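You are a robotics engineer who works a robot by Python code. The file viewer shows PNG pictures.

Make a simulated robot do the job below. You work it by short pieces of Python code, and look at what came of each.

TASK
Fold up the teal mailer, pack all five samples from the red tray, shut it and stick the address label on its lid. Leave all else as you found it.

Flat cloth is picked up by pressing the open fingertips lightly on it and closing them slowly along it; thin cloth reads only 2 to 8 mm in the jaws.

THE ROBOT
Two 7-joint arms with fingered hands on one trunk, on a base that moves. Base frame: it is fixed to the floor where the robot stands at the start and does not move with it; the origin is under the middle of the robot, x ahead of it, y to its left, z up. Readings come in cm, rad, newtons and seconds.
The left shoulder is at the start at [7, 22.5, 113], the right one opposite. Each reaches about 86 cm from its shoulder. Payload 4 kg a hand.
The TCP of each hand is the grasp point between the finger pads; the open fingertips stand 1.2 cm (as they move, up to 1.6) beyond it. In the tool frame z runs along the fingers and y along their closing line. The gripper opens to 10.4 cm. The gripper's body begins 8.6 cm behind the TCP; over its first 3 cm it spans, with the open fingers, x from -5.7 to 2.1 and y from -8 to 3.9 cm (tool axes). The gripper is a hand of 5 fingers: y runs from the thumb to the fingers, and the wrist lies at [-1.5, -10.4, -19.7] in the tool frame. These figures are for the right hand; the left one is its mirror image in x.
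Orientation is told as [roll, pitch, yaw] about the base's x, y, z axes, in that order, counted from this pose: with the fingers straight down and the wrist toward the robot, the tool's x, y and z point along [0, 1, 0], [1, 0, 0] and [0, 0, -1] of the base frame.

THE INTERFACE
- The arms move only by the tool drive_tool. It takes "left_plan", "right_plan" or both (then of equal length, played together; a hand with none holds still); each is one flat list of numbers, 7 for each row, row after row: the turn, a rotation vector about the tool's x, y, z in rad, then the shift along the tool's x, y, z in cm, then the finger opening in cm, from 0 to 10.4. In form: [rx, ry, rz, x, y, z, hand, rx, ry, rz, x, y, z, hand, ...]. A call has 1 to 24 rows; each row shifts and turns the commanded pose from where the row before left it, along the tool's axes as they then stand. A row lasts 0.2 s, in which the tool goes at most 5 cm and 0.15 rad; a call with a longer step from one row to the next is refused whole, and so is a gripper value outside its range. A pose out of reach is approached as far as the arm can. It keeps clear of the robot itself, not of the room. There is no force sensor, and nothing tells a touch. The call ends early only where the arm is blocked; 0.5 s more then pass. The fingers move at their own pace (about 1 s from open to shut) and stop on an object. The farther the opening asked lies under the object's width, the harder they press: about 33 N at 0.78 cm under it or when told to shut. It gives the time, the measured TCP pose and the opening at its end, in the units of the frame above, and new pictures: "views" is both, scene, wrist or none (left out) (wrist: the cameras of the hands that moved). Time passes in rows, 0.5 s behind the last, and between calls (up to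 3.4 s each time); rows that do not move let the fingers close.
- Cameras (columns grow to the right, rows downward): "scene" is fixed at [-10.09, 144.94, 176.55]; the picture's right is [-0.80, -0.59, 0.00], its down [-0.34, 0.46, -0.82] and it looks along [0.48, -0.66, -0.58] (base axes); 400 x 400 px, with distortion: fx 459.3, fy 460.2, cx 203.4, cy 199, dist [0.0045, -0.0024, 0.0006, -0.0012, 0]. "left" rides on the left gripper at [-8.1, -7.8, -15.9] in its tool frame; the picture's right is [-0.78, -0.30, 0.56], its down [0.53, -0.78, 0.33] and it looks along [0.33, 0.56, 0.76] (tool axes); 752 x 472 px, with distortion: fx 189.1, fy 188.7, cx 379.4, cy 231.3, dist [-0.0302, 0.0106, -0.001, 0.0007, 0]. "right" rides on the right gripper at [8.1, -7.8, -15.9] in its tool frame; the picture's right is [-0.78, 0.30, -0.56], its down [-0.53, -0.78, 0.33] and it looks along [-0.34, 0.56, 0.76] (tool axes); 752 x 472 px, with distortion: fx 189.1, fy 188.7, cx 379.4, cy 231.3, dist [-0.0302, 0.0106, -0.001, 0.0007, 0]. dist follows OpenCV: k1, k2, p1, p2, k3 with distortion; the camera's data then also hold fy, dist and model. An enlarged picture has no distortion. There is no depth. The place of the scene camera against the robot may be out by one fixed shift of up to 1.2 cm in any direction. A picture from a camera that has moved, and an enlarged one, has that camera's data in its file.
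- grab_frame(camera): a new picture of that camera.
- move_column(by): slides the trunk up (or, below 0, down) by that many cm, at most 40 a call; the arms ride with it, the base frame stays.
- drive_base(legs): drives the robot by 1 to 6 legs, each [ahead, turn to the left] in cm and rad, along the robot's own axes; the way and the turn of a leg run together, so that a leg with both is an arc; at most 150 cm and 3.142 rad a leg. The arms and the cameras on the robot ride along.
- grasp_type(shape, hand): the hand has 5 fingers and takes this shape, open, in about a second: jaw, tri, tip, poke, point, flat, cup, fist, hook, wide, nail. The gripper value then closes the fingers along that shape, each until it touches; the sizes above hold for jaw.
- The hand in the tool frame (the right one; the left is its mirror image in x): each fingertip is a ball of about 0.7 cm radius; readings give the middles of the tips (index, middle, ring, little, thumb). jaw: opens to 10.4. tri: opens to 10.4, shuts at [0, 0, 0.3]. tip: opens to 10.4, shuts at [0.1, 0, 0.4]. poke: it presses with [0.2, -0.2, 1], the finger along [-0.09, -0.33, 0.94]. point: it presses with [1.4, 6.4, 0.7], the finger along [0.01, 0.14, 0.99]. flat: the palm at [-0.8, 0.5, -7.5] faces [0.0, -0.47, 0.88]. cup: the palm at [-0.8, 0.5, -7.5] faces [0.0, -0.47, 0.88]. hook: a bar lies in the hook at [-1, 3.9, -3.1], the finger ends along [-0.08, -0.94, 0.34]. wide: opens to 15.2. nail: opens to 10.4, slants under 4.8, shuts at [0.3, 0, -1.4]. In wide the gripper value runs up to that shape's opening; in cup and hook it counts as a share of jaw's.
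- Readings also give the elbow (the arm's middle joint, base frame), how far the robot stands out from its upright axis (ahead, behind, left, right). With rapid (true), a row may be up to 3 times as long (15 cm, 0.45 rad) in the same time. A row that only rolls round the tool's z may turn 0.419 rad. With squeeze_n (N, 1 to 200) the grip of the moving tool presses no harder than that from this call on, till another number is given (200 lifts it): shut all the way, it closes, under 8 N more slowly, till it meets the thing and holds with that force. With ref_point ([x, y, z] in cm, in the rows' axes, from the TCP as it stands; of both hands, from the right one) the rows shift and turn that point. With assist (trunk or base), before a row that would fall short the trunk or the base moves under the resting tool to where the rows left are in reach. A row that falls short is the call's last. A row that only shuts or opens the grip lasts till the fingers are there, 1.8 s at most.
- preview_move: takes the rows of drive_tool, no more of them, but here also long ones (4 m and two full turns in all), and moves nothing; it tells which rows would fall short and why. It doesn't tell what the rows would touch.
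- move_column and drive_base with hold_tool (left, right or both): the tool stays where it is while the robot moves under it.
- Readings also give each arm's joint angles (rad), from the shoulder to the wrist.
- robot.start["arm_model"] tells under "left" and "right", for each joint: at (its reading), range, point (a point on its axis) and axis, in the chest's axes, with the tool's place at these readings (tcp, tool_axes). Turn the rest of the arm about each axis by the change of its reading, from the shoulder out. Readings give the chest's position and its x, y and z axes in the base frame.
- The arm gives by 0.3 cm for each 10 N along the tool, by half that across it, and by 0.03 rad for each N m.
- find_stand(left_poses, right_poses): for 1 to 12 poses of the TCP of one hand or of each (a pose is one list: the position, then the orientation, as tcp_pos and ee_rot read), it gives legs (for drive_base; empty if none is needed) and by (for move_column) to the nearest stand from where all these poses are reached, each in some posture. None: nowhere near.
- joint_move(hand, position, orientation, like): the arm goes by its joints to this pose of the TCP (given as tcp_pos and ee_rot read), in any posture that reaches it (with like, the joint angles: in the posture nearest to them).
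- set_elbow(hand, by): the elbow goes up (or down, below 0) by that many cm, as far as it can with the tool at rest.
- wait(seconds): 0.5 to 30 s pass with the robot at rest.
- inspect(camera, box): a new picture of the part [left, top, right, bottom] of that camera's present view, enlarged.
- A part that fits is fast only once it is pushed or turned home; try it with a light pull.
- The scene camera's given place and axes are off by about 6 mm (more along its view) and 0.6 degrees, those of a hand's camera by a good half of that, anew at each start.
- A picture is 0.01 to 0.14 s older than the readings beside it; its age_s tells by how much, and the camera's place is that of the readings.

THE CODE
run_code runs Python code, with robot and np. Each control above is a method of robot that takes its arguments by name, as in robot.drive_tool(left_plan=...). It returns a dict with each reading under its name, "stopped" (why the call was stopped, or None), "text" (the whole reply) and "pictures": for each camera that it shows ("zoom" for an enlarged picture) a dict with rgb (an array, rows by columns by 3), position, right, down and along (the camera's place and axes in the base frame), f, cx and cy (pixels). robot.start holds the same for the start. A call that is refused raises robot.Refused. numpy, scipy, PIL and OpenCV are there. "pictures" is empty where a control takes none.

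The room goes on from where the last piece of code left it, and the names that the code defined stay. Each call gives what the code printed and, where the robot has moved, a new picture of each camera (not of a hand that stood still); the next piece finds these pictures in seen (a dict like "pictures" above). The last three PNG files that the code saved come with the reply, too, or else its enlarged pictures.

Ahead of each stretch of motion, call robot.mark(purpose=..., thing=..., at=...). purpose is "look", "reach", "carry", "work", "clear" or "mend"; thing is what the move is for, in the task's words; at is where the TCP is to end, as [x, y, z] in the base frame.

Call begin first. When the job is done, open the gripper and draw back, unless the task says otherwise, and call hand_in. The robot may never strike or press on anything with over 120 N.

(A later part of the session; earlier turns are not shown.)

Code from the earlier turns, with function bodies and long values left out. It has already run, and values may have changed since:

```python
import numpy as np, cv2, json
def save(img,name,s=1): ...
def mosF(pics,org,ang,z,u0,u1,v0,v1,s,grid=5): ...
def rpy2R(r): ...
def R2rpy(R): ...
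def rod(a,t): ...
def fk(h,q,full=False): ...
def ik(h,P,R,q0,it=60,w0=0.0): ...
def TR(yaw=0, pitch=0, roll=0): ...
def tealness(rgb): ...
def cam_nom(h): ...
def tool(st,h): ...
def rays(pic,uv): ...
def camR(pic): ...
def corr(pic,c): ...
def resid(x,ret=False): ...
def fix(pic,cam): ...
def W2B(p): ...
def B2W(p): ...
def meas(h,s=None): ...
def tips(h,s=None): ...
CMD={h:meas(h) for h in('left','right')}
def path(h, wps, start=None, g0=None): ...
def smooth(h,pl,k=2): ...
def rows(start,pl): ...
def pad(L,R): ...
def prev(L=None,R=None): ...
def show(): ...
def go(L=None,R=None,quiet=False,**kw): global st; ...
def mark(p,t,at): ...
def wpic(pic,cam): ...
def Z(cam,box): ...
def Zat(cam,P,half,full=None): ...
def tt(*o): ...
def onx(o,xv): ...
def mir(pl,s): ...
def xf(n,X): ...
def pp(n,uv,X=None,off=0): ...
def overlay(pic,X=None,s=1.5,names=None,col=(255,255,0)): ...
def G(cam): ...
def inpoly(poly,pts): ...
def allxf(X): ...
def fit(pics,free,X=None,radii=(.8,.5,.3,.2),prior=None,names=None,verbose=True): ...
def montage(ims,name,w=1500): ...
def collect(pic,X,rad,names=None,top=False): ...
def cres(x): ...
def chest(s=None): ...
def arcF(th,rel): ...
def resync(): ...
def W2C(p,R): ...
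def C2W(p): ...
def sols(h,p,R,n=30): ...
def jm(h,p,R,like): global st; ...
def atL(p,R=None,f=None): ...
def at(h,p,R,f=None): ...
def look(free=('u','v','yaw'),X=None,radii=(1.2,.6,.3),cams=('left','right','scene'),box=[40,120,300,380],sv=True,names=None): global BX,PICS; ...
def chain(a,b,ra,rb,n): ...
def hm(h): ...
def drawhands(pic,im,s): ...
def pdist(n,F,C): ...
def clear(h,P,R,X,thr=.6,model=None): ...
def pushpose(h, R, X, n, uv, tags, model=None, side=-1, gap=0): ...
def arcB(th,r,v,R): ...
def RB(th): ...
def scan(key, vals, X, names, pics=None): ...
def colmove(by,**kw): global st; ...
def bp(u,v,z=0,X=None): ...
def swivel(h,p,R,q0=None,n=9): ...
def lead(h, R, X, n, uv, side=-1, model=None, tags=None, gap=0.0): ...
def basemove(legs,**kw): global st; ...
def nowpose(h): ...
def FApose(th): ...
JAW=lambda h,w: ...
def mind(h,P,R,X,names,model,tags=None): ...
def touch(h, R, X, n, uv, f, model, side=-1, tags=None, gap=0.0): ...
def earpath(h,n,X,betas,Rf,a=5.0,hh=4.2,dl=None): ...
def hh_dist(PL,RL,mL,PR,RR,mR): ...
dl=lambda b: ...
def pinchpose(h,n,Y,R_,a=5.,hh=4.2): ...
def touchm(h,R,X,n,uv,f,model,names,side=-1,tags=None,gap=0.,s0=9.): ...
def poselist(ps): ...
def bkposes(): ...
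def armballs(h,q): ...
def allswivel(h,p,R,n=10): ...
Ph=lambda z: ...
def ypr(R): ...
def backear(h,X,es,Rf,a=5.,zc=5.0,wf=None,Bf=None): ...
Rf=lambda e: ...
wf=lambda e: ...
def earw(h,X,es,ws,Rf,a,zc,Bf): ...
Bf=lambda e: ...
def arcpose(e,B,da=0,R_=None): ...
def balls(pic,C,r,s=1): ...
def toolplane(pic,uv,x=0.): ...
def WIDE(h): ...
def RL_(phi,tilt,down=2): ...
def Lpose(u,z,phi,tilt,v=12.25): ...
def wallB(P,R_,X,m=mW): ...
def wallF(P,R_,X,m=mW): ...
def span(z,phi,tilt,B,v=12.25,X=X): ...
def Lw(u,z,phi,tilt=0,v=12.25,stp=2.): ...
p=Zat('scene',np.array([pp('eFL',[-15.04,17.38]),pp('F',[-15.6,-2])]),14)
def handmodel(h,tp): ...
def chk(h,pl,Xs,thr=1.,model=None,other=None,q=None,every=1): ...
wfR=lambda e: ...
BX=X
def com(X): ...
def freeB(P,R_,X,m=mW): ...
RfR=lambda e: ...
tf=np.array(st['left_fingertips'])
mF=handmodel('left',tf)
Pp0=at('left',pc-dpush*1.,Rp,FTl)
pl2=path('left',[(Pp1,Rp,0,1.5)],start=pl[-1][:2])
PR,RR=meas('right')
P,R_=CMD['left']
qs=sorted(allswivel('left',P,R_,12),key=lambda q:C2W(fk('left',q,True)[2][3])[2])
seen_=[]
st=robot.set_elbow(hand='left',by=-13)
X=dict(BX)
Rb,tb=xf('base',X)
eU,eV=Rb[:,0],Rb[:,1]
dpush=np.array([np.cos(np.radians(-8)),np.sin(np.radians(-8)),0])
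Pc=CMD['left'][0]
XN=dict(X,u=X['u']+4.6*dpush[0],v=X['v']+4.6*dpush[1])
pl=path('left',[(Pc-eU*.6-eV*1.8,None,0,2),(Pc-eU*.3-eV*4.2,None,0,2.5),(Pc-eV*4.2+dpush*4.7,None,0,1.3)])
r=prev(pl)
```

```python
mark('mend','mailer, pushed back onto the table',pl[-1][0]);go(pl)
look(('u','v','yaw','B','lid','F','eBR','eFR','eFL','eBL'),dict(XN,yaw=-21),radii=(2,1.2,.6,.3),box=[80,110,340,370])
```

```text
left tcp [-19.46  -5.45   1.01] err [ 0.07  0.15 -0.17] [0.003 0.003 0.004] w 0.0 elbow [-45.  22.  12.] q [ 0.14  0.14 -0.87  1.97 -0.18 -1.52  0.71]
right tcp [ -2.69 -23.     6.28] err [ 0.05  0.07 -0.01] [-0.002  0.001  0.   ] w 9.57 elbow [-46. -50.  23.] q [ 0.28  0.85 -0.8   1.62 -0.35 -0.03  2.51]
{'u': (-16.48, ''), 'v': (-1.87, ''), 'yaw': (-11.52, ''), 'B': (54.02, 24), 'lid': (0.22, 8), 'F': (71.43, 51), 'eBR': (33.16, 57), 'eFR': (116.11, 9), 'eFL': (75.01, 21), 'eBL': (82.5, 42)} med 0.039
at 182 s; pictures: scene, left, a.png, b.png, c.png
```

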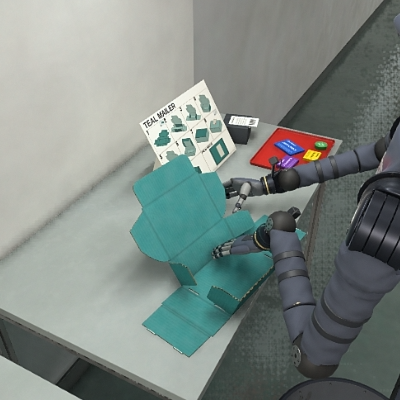

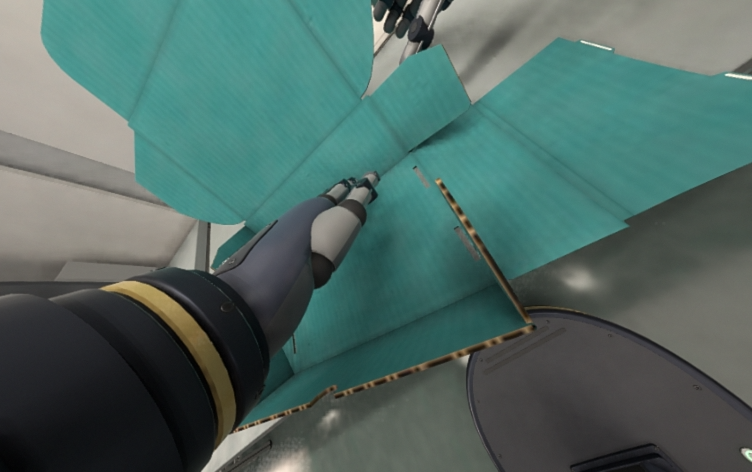

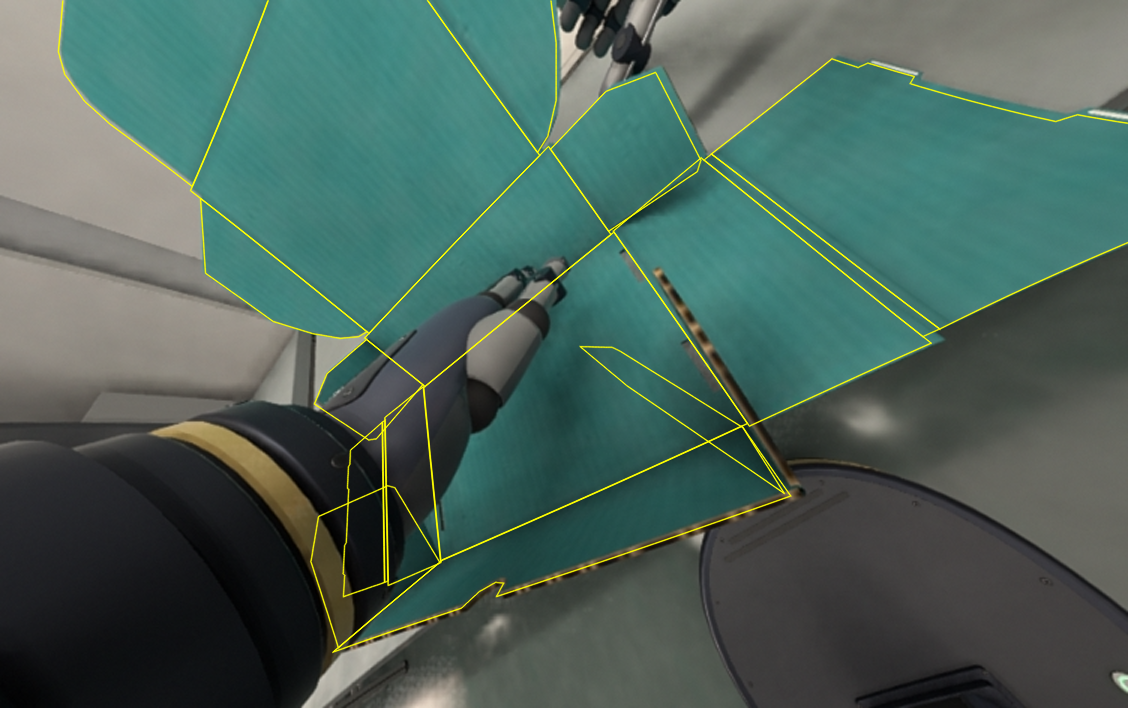

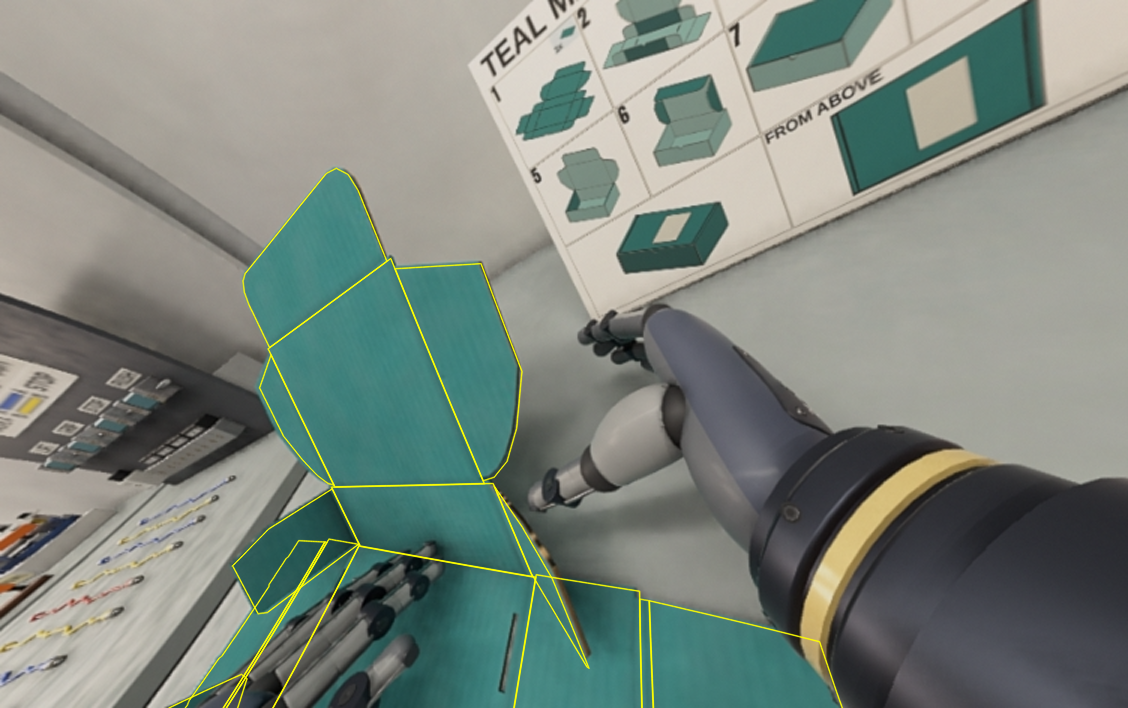

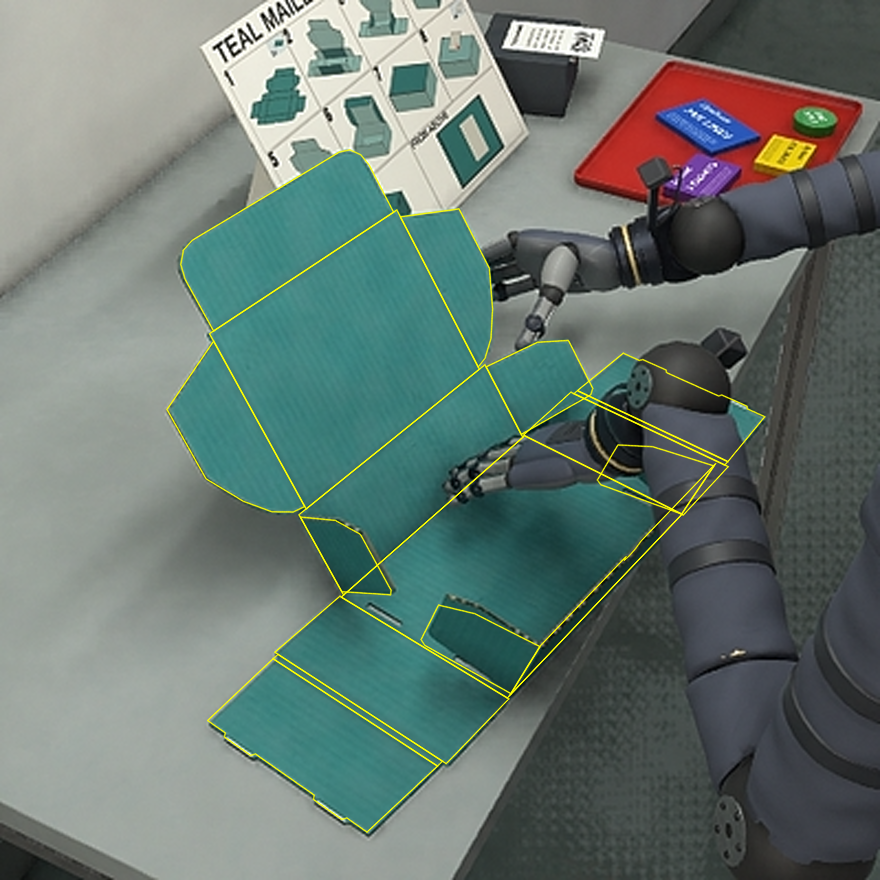

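```python
X=dict(BX,eFR=88.5,eFL=84,eBL=84,B=58);BX=X;yw=X['yaw'];Rb,tb=xf('base',X);eU,eV=Rb[:,0],Rb[:,1]
TE=np.array([-.7,-3.2,-9.5]);thH=24
def Hpose(u,z,pitch,v=5.6,roll=0,th=thH): R_=TR(yw+th,pitch,roll);return bp(u,v,z)-R_@TE,R_
for a,Y in (((-11.2,9.6,33),X),((-11.2,8.7,33),X),((-8.8,9.05,33),dict(X,F=91)),((-8.8,9.05,24),dict(X,F=91,B=90)),((-8.8,9.05,20),dict(X,F=91,B=90))):
    P,R_=Hpose(*a);print(a,P.round(1),clear('left',P,R_,Y,1.,mF));print('    tips',((tf@R_.T+P-tb)@Rb).round(1).tolist(),'cam',((np.array([-8.1,-7.8,-15.9])@R_.T+P-tb)@Rb).round(1))
Pc,Rc=CMD['left']
wps=[(Pc-eU*1.5+eV*1+[0,0,1.5],None,0,2),(*Hpose(-7,16,14,v=1,th=16),0,3.5),(*Hpose(-11.2,11.2,31),0,3),(*Hpose(-11.2,8.9,32),0,1.2)]
pl=smooth('left',path('left',wps),1);chk('left',pl,X,1.2,model=mF);r=prev(pl)
```

```text
(-11.2, 9.6, 33) [-18.8   8.2   3.4] F:th^0.8
    tips [[2.4, 11.1, 10.4], [2.5, 13.6, 10.6], [0.6, 15.1, 10.4], [-2.6, 16.2, 10.3], [-0.6, 6.7, 10.2]] cam [-14.9  -4.1  12.3]
(-11.2, 8.7, 33) [-18.8   8.2   2.5] F:thv-0.0 eFL:f2^0.8
    tips [[2.4, 11.1, 9.5], [2.5, 13.6, 9.7], [0.6, 15.1, 9.5], [-2.6, 16.2, 9.4], [-0.6, 6.7, 9.3]] cam [-14.9  -4.1  11.4]
(-8.8, 9.05, 33) [-16.5   7.8   2.8] F:thv0.0 eBL:f1v0.4
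    tips [[4.8, 11.1, 9.8], [4.9, 13.6, 10.0], [3.0, 15.1, 9.9], [-0.2, 16.2, 9.8], [1.8, 6.7, 9.7]] cam [-12.5  -4.1  11.7]
(-8.8, 9.05, 24) [-17.5   7.5   1.7] F:th^-0.1 eBL:f1v0.0
    tips [[4.7, 11.1, 7.5], [4.9, 13.6, 7.5], [3.0, 15.1, 7.6], [-0.2, 16.2, 7.9], [1.8, 6.7, 8.1]] cam [-12.   -3.9  12.8]
(-8.8, 9.05, 20) [-18.    7.4   1.2] F:th^-0.2 eFL:f2^0.6 eBL:f1v-0.8
    tips [[4.6, 11.0, 6.5], [4.7, 13.5, 6.4], [2.9, 15.0, 6.6], [-0.3, 16.2, 7.0], [1.7, 6.7, 7.4]] cam [-11.7  -3.8  13.3]
0 [-20.2  -5.    1.9] 0.0 B:f1^0.8 | th-th 10.8 [ 0.12  0.15 -0.87  2.02 -0.18 -1.55  0.7 ] 0.0
1 [-20.5  -4.1   2.8] 0.0  | th-th 11.8 [ 0.11  0.17 -0.87  2.07 -0.2  -1.56  0.71] 0.0
2 [-20.   -2.8   3.9] 0.0  | th-th 13.1 [ 0.09  0.2  -0.87  2.12 -0.27 -1.56  0.75] 0.0
3 [-19.3  -1.3   5.1] 0.0  | th-th 14.8 [ 0.06  0.22 -0.87  2.16 -0.37 -1.55  0.8 ] 0.0
4 [-18.6   0.1   6.3] 0.0  | th-th 16.8 [ 0.04  0.24 -0.87  2.2  -0.46 -1.54  0.86] 0.0
5 [-18.1   1.8   7. ] 0.0  | th-th 18.9 [ 0.01  0.27 -0.87  2.22 -0.57 -1.51  0.93] 0.0
6 [-18.2   3.8   6.6] 0.0  | th-th 21.0 [-0.05  0.33 -0.89  2.23 -0.7  -1.44  1.03] 0.0
7 [-18.6   6.    5.7] 0.0  | th-th 23.2 [-0.12  0.39 -0.9   2.2  -0.85 -1.37  1.16] 0.0
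8 [-18.9   7.6   4.7] 0.0  | th-th 24.8 [-0.16  0.43 -0.9   2.17 -0.98 -1.33  1.29] 0.0
9 [-19.    8.2   3.6] 0.0  | th-th 25.2 [-0.18  0.44 -0.91  2.12 -1.03 -1.3   1.36] 0.0
10 [-18.9   8.2   2.5] 0.0 F:thv0.2 eFL:f2^0.9 | th-th 25.1 [-0.18  0.44 -0.91  2.08 -1.06 -1.29  1.4 ] 0.0
n 11 k 1 every row is in reach
left fingertips at the last pose, as now bent (base frame): [[41.1, 77.9, 95.5], [41.2, 80.5, 95.6], [39.5, 82.0, 95.6], [36.3, 83.2, 95.5], [37.9, 73.6, 95.4]]
at 184 s; pictures: scene
```

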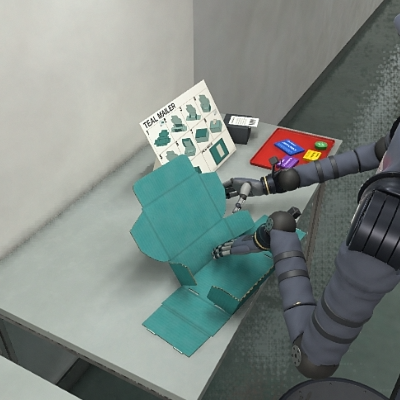

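```python
mark('reach','front wall of the mailer, to hold it',pl[-1][0]);go(pl)
look(('u','v','yaw','B','lid','F','eBR','eFR','eFL','eBL'),X,radii=(1.2,.6,.3),box=[80,110,340,370])
PL,RL=meas('left');T=PL+RL@TE
p=Zat('right',np.array([T,T+[0,0,-2]]),40);save(p['rgb'],'a.png',1.2)
p=Zat('left',np.array([T,T+[0,0,-2]]),70);save(p['rgb'],'b.png',1.2)
```

```text
left tcp [-18.91   8.31   2.55] err [0.01 0.09 0.01] [ 0.003  0.003 -0.001] w 0.0 elbow [-54.  32.  14.] q [-0.18  0.44 -0.91  2.09 -1.05 -1.29  1.39]
right tcp [ -2.72 -23.01   6.31] err [0.02 0.05 0.02] [0. 0. 0.] w 9.57 elbow [-46. -50.  23.] q [ 0.28  0.85 -0.8   1.62 -0.35 -0.03  2.51]
{'u': (-16.53, ''), 'v': (-1.82, ''), 'yaw': (-11.29, ''), 'B': (54.44, 37), 'lid': (-0.11, 9), 'F': (71.15, 55), 'eBR': (31.43, 66), 'eFR': (88.76, 25), 'eFL': (81.19, 24), 'eBL': (84.31, 44)} med 0.047
Traceback (most recent call last):
  File "code121", line 4, in <module>
    p=Zat('right',np.array([T,T+[0,0,-2]]),40);save(p['rgb'],'a.png',1.2)
  File "code15", line 9, in Zat
    return Z(cam,[max(0,lo[0]),max(0,lo[1]),min(w,hi[0]),min(h,hi[1])])
  File "code15", line 4, in Z
    def Z(cam,box): return wpic(zoom(cam,box),cam)
                                ~~~~^^^^^^^^^
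  File "code4", line 30, in zoom
    return robot.inspect(camera=cam,box=[int(b) for b in box])['pictures']['zoom']
           ~~~~~~~~~~~~~^^^^^^^^^^^^^^^^^^^^^^^^^^^^^^^^^^^^^^
Refused: 1276 is not a number from 0 to 472
at 189 s; pictures: scene, left, a.png, b.png, c.png
```

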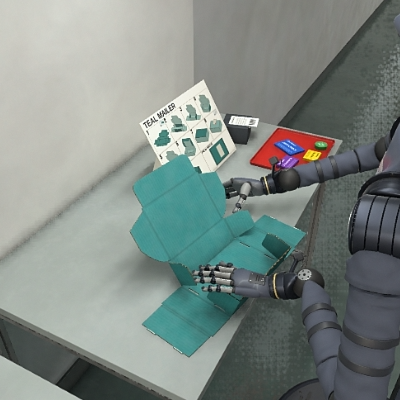

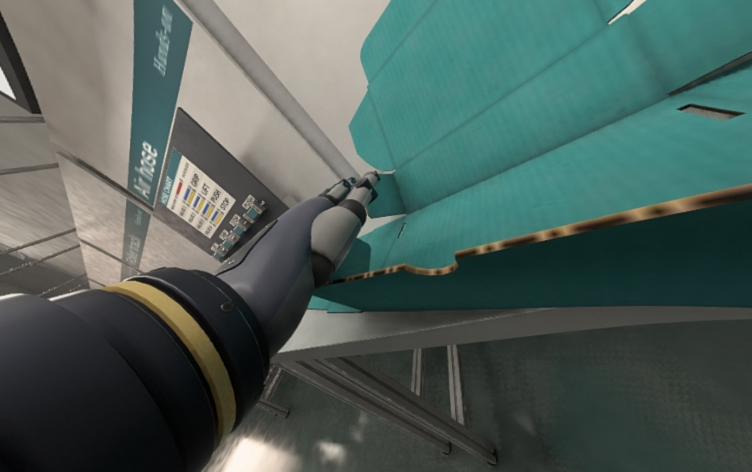

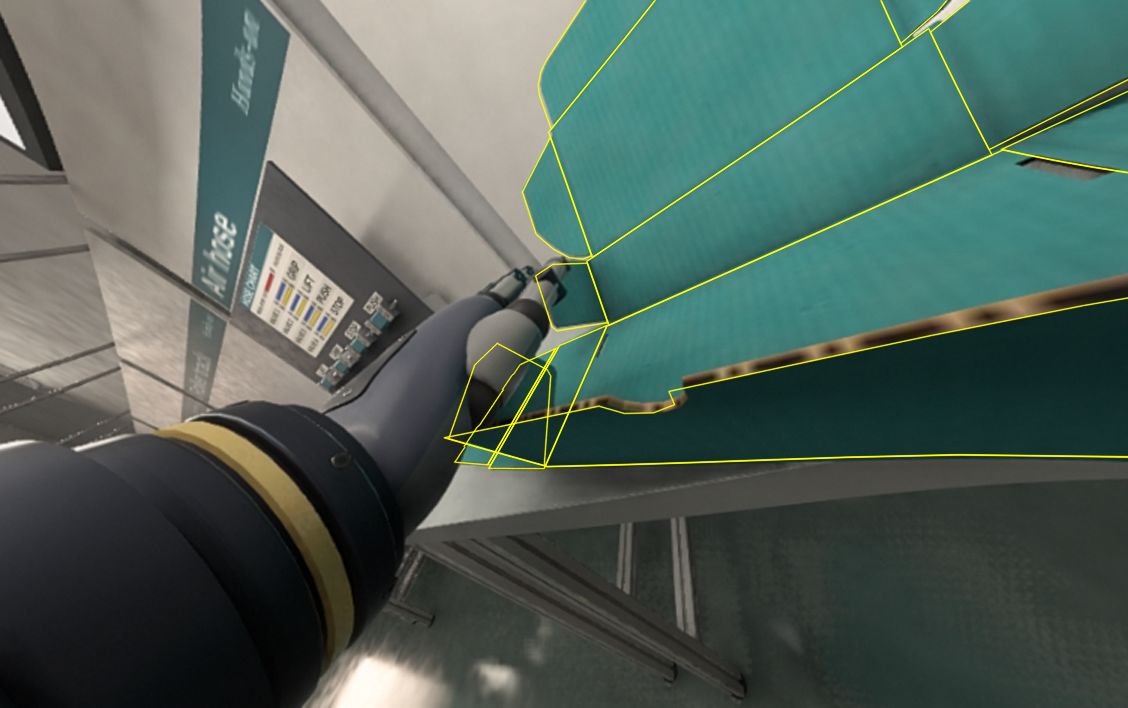

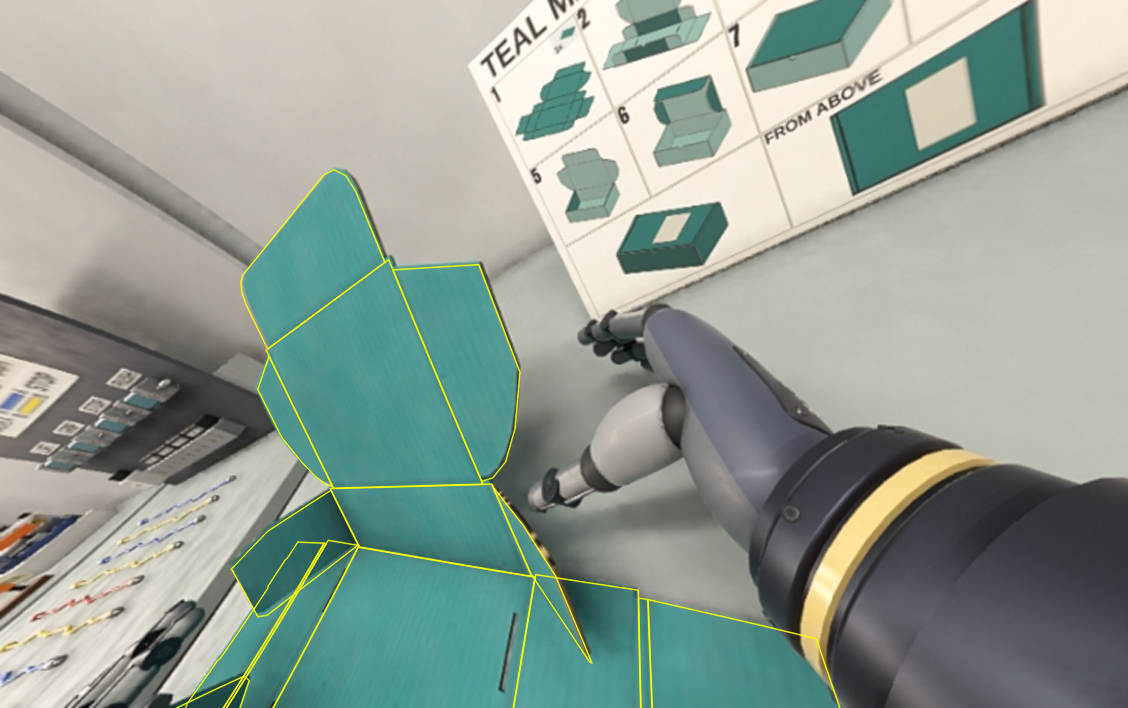

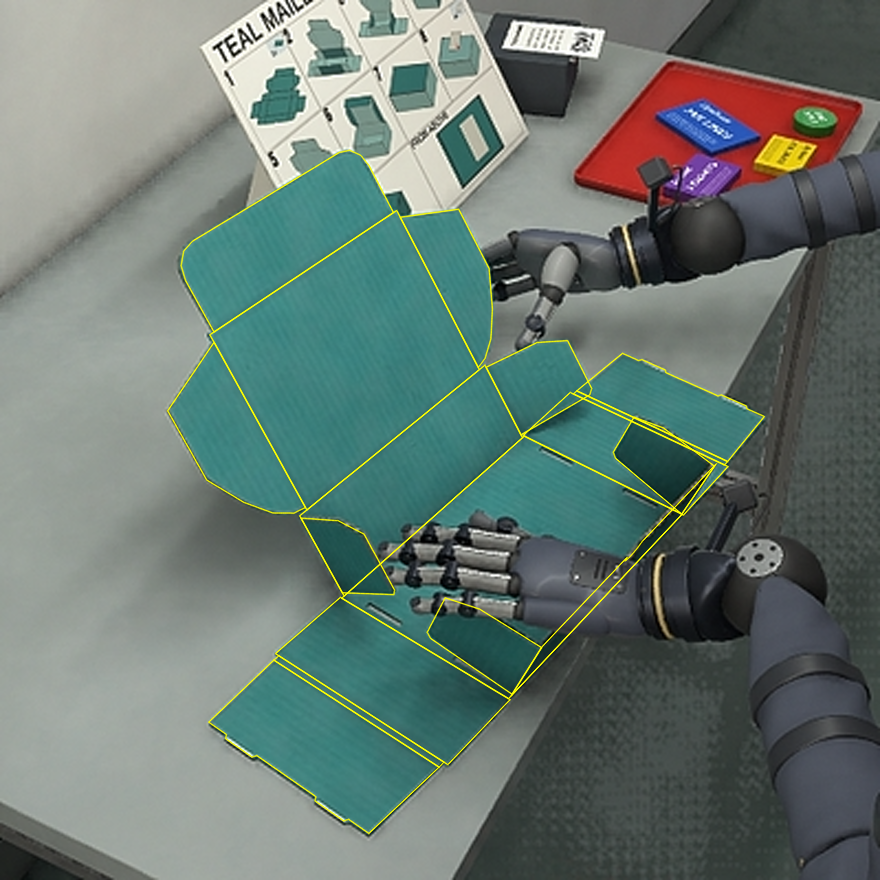

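```python
X=dict(BX,eFL=84);BX=X;yw=X['yaw'];Rb,tb=xf('base',X);eU,eV=Rb[:,0],Rb[:,1]
pl=path('left',[(*Hpose(-11.1,8.1,32),0,.5),(*Hpose(-10.,7.9,31.5),0,.7),(*Hpose(-8.7,7.5,31),0,.7)])
mark('work','front wall of the mailer, drawn upright and held',pl[-1][0]);go(pl);print(st['left_fingertips'])
look(('u','v','yaw','B','lid','F','eBR','eFR'),dict(X,F=87),radii=(2,1.2,.6,.3),box=[80,110,340,370])
PL,RL=meas('left');print(((PL+RL@TE-tb)@Rb).round(2),((tips('left')-tb)@Rb).round(1).tolist())
```

```text
left tcp [-16.63   7.86   1.04] err [0.04 0.13 0.03] [ 0.001 -0.003  0.004] w 0.0 elbow [-53.  30.  13.] q [-0.13  0.4  -0.88  2.01 -1.01 -1.25  1.39]
right tcp [ -2.73 -23.01   6.31] err [0.01 0.06 0.02] [0. 0. 0.] w 9.57 elbow [-46. -50.  23.] q [ 0.28  0.85 -0.8   1.62 -0.35 -0.03  2.51]
[[-1.18, 9.6, -2.36], [1.12, 10.58, -1.95], [3.15, 9.65, -2.39], [5.51, 7.64, -3.6], [-4.18, 5.71, -4.7]]
{'u': (-16.53, ''), 'v': (-1.84, ''), 'yaw': (-11.32, ''), 'B': (54.03, 31), 'lid': (0.15, 6), 'F': (82.55, 25), 'eBR': (31.77, 64), 'eFR': (78.11, 19)} med 0.051
[-8.68  5.69  7.32] [[4.9, 11.3, 7.8], [4.9, 13.8, 8.0], [3.1, 15.2, 7.9], [0.0, 16.4, 7.9], [2.0, 6.7, 7.8]]
at 191 s; pictures: scene, left, a.png, b.png, c.png
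```

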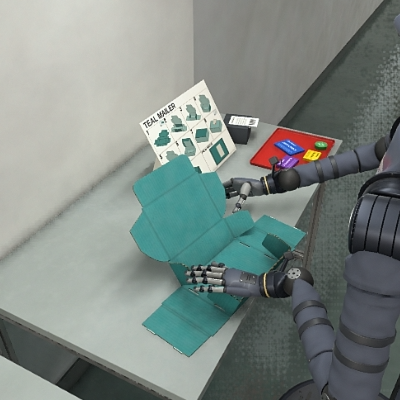

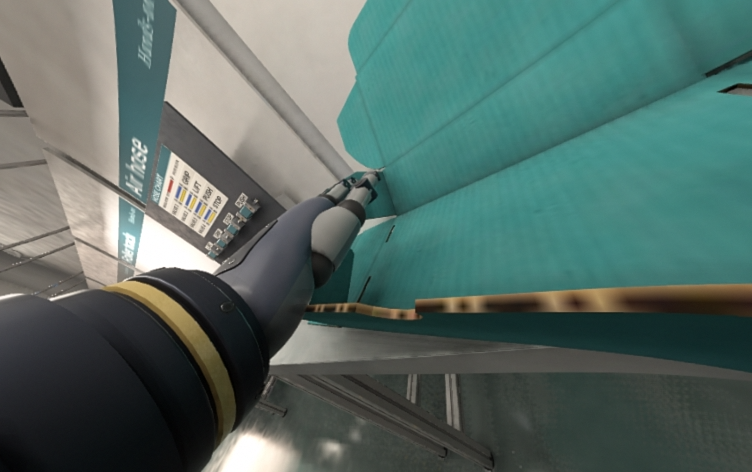

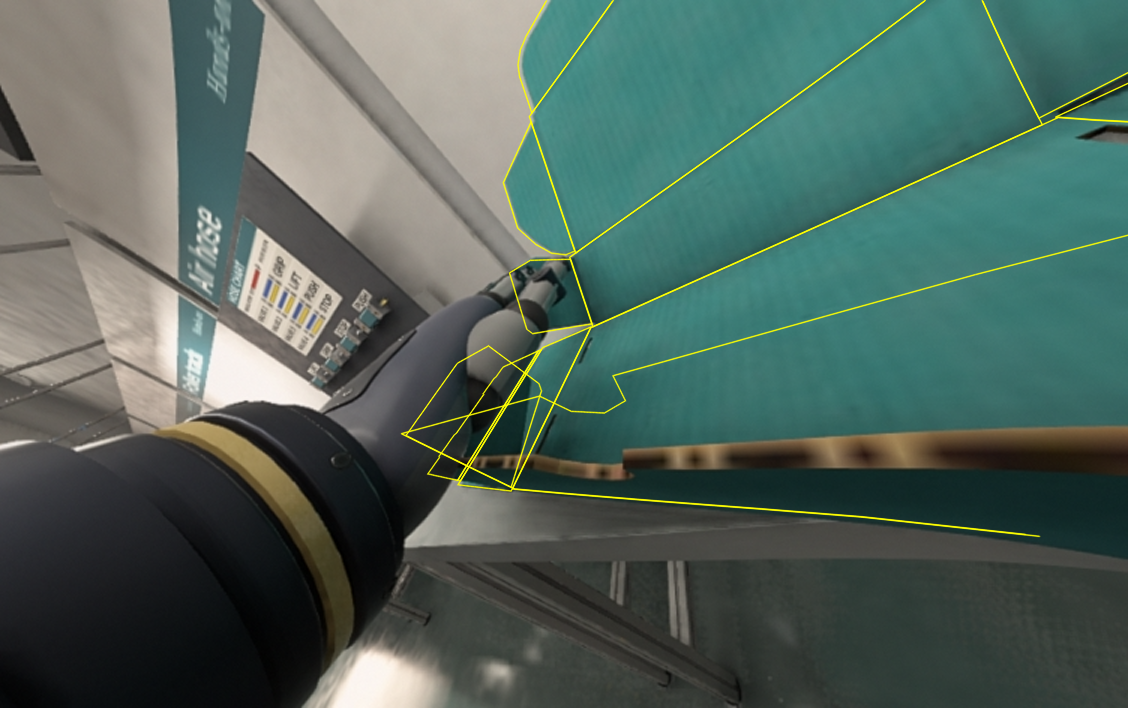

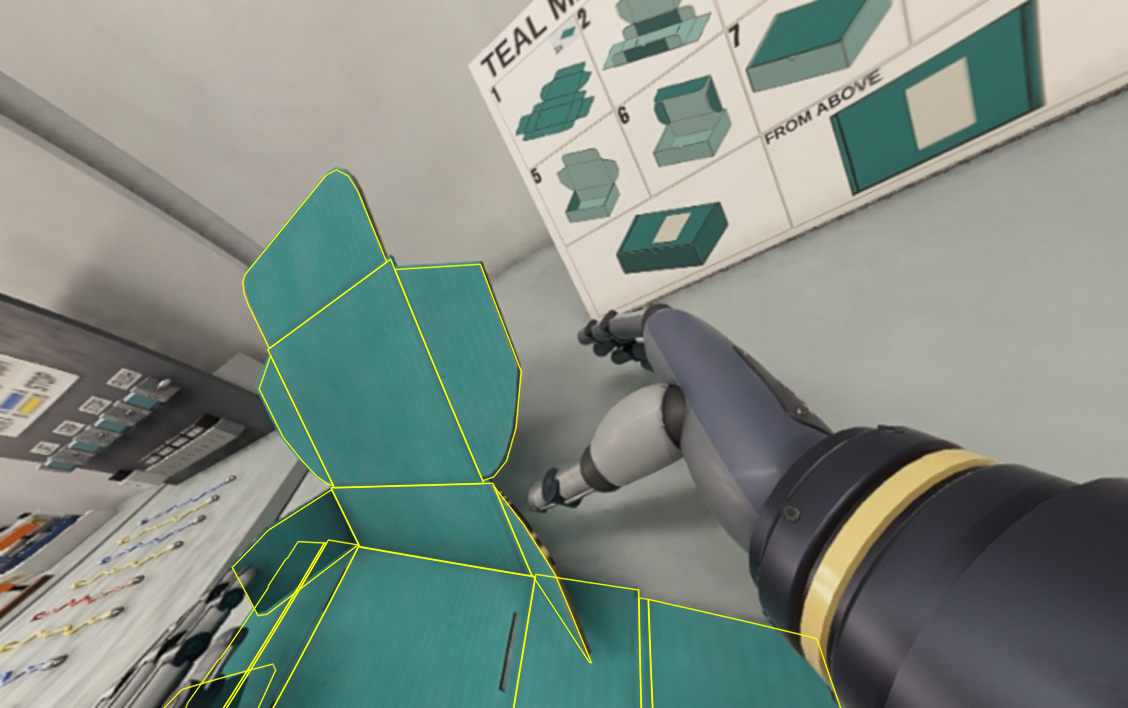

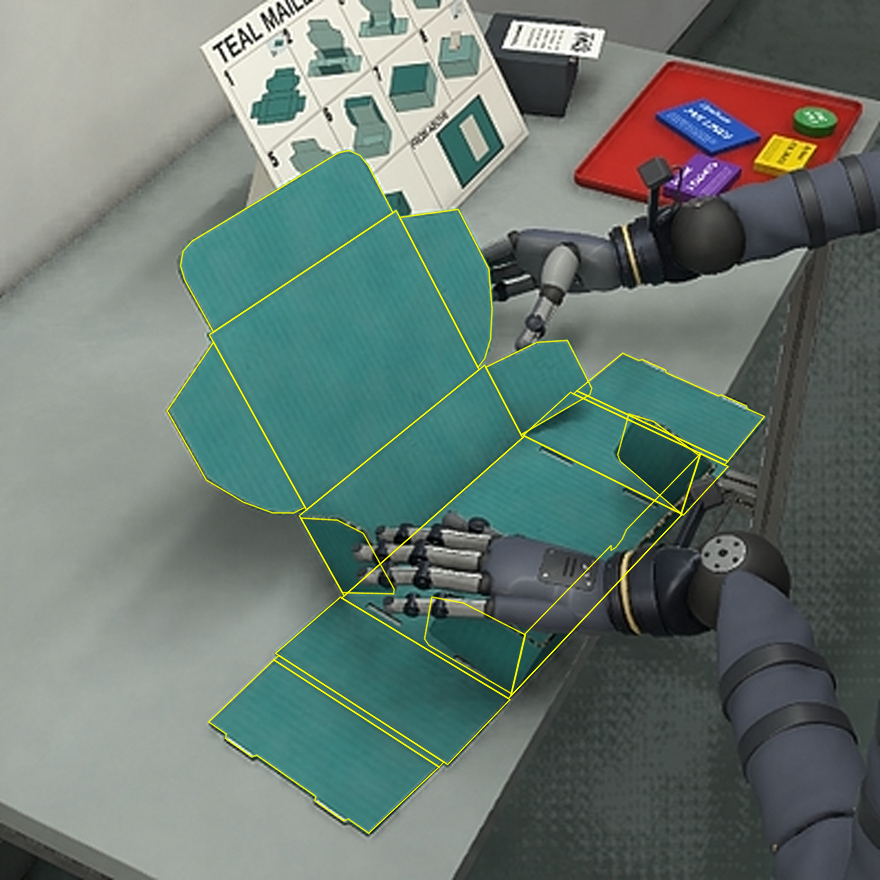

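```python
look(('u','v','yaw','F','eFR','eFL'),dict(X,F=68),radii=(1.5,1.,.6,.3),box=[80,110,340,370],sv=False)
X=dict(BX);p=Z('left',[230,210,420,380]);save(overlay(p,s=1.3),'a.png');save(p['rgb'],'b.png',1.3)
p=Zat('scene',np.array([pp('F',[-15.6,12]),pp('F',[-15.6,0]),pp('eBL',[14,20])]),16);save(p['rgb'],'c.png',2.2)
for v in (2,4,6,8,10,12): print(v,((pp('F',[-15.6,v])-PL)@RL).round(2))
print('ear',((pp('eFL',[-15.04,17.38])-PL)@RL).round(2),((pp('eFL',[-13.8,19.9])-PL)@RL).round(2))
```

```text
{'u': (-16.51, ''), 'v': (-1.83, ''), 'yaw': (-11.34, ''), 'F': (69.74, 37), 'eFR': (88.66, 25), 'eFL': (82.14, 25)} med 0.03
2 [ -3.24  -6.19 -10.97]
4 [ -1.41  -5.49 -10.55]
6 [  0.41  -4.78 -10.12]
8 [ 2.23 -4.08 -9.69]
10 [ 4.05 -3.38 -9.27]
12 [ 5.88 -2.68 -8.84]
ear [ 4.71  2.17 -7.35] [ 3.88  4.29 -5.72]
at 196 s; pictures: a.png, b.png, c.png
```

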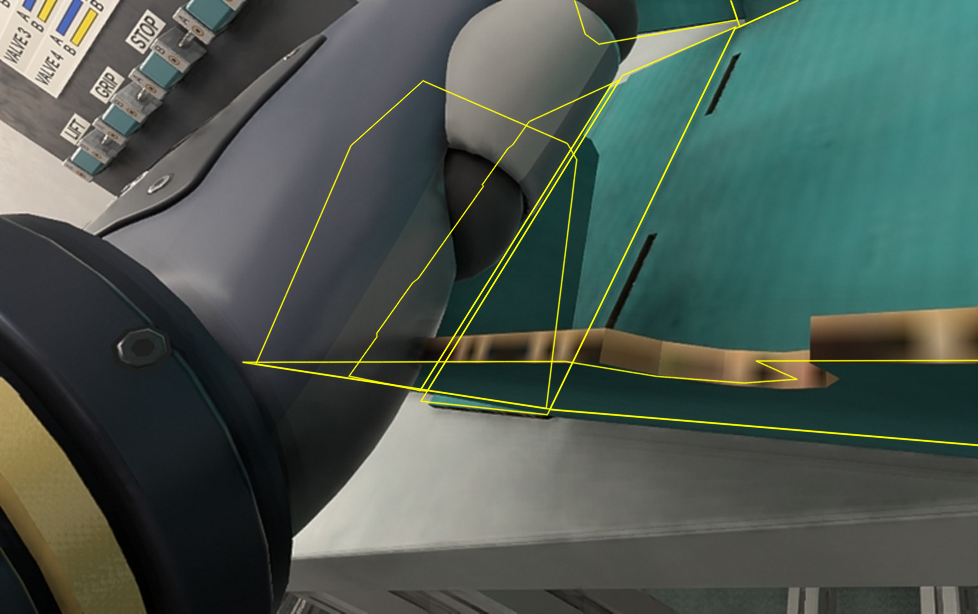

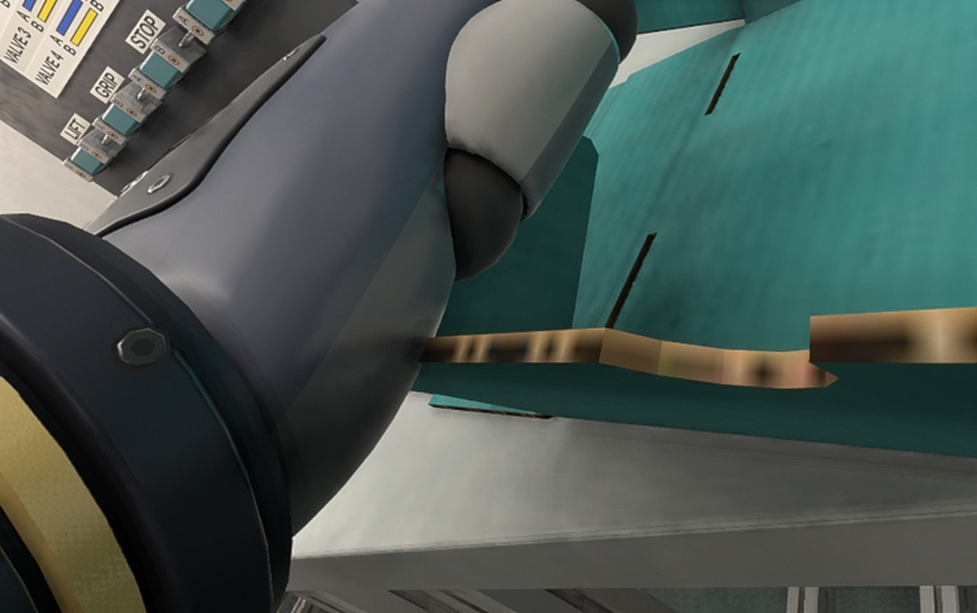

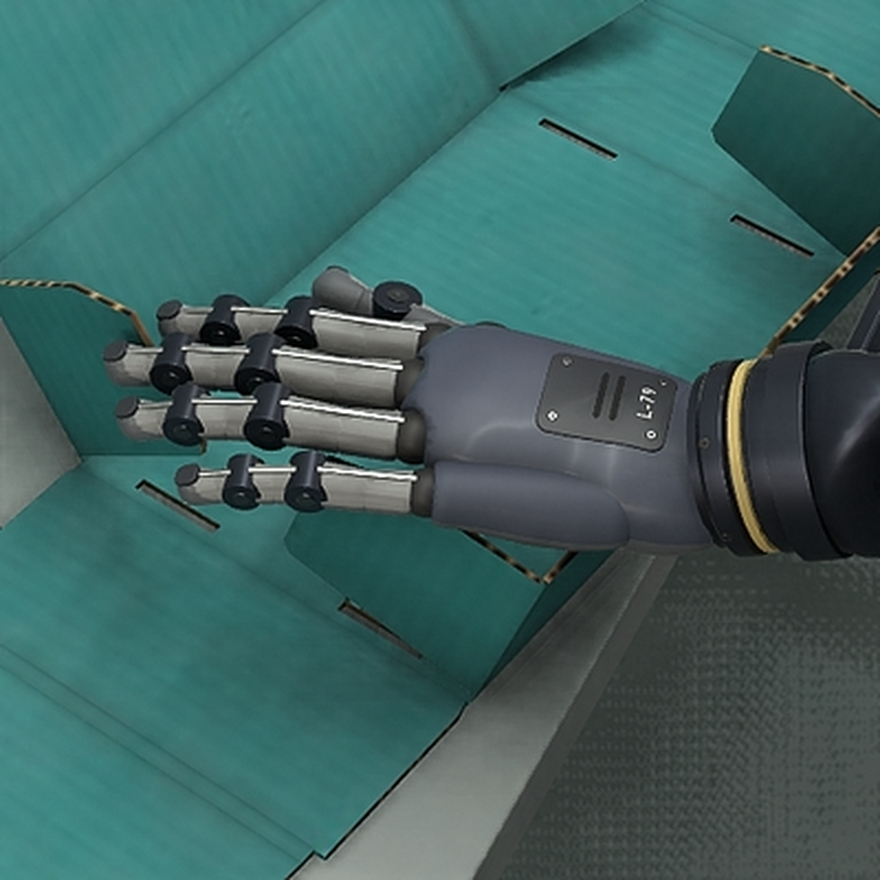

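```python
HC=np.array([1.2,-3.45,-9.3]);print(((PL+RL@HC-tb)@Rb).round(2),'wall top',((pp('F',[-15.6,7])-tb)@Rb).round(2))
def Hpose(u,z,pitch,v=7.2,roll=0,th=thH): R_=TR(yw+th,pitch,roll);return bp(u,v,z)-R_@HC,R_
pl=path('left',[(*Hpose(-10.75,7.3,36),0,.7),(*Hpose(-10.7,6.6,36),0,.4),(*Hpose(-9.4,6.4,36),0,.7),(*Hpose(-7.8,6.1,35.5),0,.8)])
for P,R_,w in pl[::2]+pl[-1:]: print(P.round(1),((tf@R_.T+P-tb)@Rb).round(1)[[0,1,4]].tolist(),((np.array([-8.1,-7.8,-15.9])@R_.T+P-tb)@Rb).round(1))
mark('work','front wall of the mailer, drawn upright and held',pl[-1][0]);go(pl);print(st['left_fingertips'])
look(None,X,box=[80,110,340,370],sv=False)
for F0 in (70,80,90): fit([PICS[c] for c in PICS],['u','v','yaw','F'],dict(X,F=F0),radii=(1.2,.6,.3))
PL,RL=meas('left');print(((PL+RL@HC-tb)@Rb).round(2),((tips('left')-tb)@Rb).round(1).tolist())
```

```text
[-9.56  7.38  7.02] wall top [-10.67   7.01   7.03]
[-17.    7.9   1.4] [[4.3, 11.1, 8.5], [4.4, 13.5, 8.7], [1.3, 6.7, 8.3]] [-13.   -4.2  10.2]
[-17.3   8.    1.5] [[3.6, 11.0, 8.8], [3.8, 13.5, 9.0], [0.7, 6.6, 8.4]] [-13.7  -4.3   9.5]
[-16.6   7.9   1. ] [[4.3, 11.0, 8.4], [4.4, 13.4, 8.6], [1.4, 6.6, 8.0]] [-13.   -4.3   9.1]
[-15.2   7.6   0.7] [[5.8, 11.0, 8.1], [5.9, 13.5, 8.3], [2.8, 6.6, 7.7]] [-11.5  -4.3   8.9]
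[-14.5   7.4   0.5] [[6.6, 11.0, 7.8], [6.7, 13.5, 8.0], [3.6, 6.6, 7.5]] [-10.7  -4.3   8.8]
left tcp [-14.73   7.42   1.17] err [-0.26  0.02  0.64] [ 0.01   0.019 -0.005] w 0.0 elbow [-52.  30.  13.] q [-0.09  0.39 -0.89  1.94 -1.05 -1.23  1.42]
right tcp [ -2.86 -23.12   6.43] err [-0.12 -0.05  0.14] [0. 0. 0.] w 9.57 elbow [-46. -50.  23.] q [ 0.28  0.85 -0.8   1.62 -0.35 -0.03  2.51]
[[-1.18, 9.6, -2.36], [1.12, 10.58, -1.95], [3.15, 9.65, -2.39], [5.51, 7.64, -3.6], [-4.18, 5.71, -4.7]]
{'u': (-16.44, ''), 'v': (-1.75, ''), 'yaw': (-11.54, ''), 'F': (75.96, 21)} med 0.061
{'u': (-16.45, ''), 'v': (-1.77, ''), 'yaw': (-11.51, ''), 'F': (89.34, 38)} med 0.059
{'u': (-16.46, ''), 'v': (-1.8, ''), 'yaw': (-11.49, ''), 'F': (90.12, 47)} med 0.06
[-7.92  7.18  6.7 ] [[6.5, 10.9, 8.4], [6.5, 13.4, 8.6], [4.8, 14.9, 8.5], [1.7, 16.1, 8.4], [3.5, 6.3, 8.0]]
at 198 s; pictures: scene, left, 546_zoom.png
```

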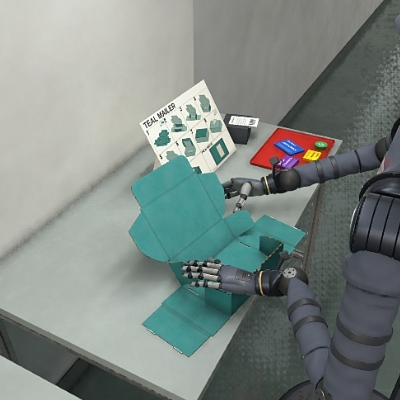

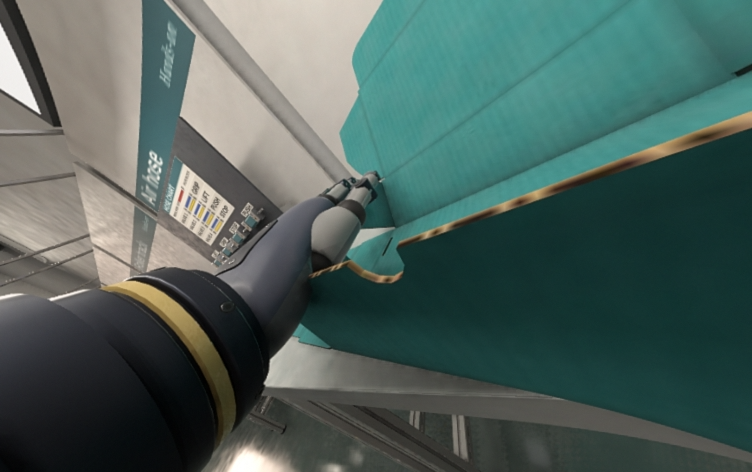

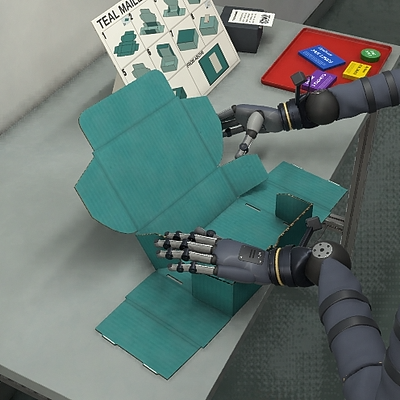

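```python
look(('u','v','yaw','F','B','lid','eBR','eFR','eBL'),dict(X,F=90,u=-16.46,yaw=-11.5,B=50,eBL=88),radii=(2,1.2,.6,.3),box=[80,110,340,370],sv=False)
X=dict(BX);Rb,tb=xf('base',X)
p=Zat('scene',np.array([pp('F',[-15.6,12]),pp('B',[15.6,12]),pp('eBL',[14,20])]),14);save(overlay(p,s=2.2),'a.png');save(p['rgb'],'b.png',2.2)
p=Zat('right',np.array([pp('B',[15.6,12]),pp('eBL',[14,20]),pp('eBL',[8.4,20])]),30);save(p['rgb'],'c.png',1.2)
print(clear('left',PL,RL,X,1.,mF))
```

```text
{'u': (-16.5, ''), 'v': (-1.83, ''), 'yaw': (-11.41, ''), 'F': (90.45, 49), 'B': (52.8, 28), 'lid': (-0.42, 7), 'eBR': (31.91, 59), 'eFR': (89.01, 20), 'eBL': (91.24, 35)} med 0.021
F:palmv-0.9 eFL:palm^0.2 eBL:f1v-0.3
at 203 s; pictures: a.png, b.png, c.png
```

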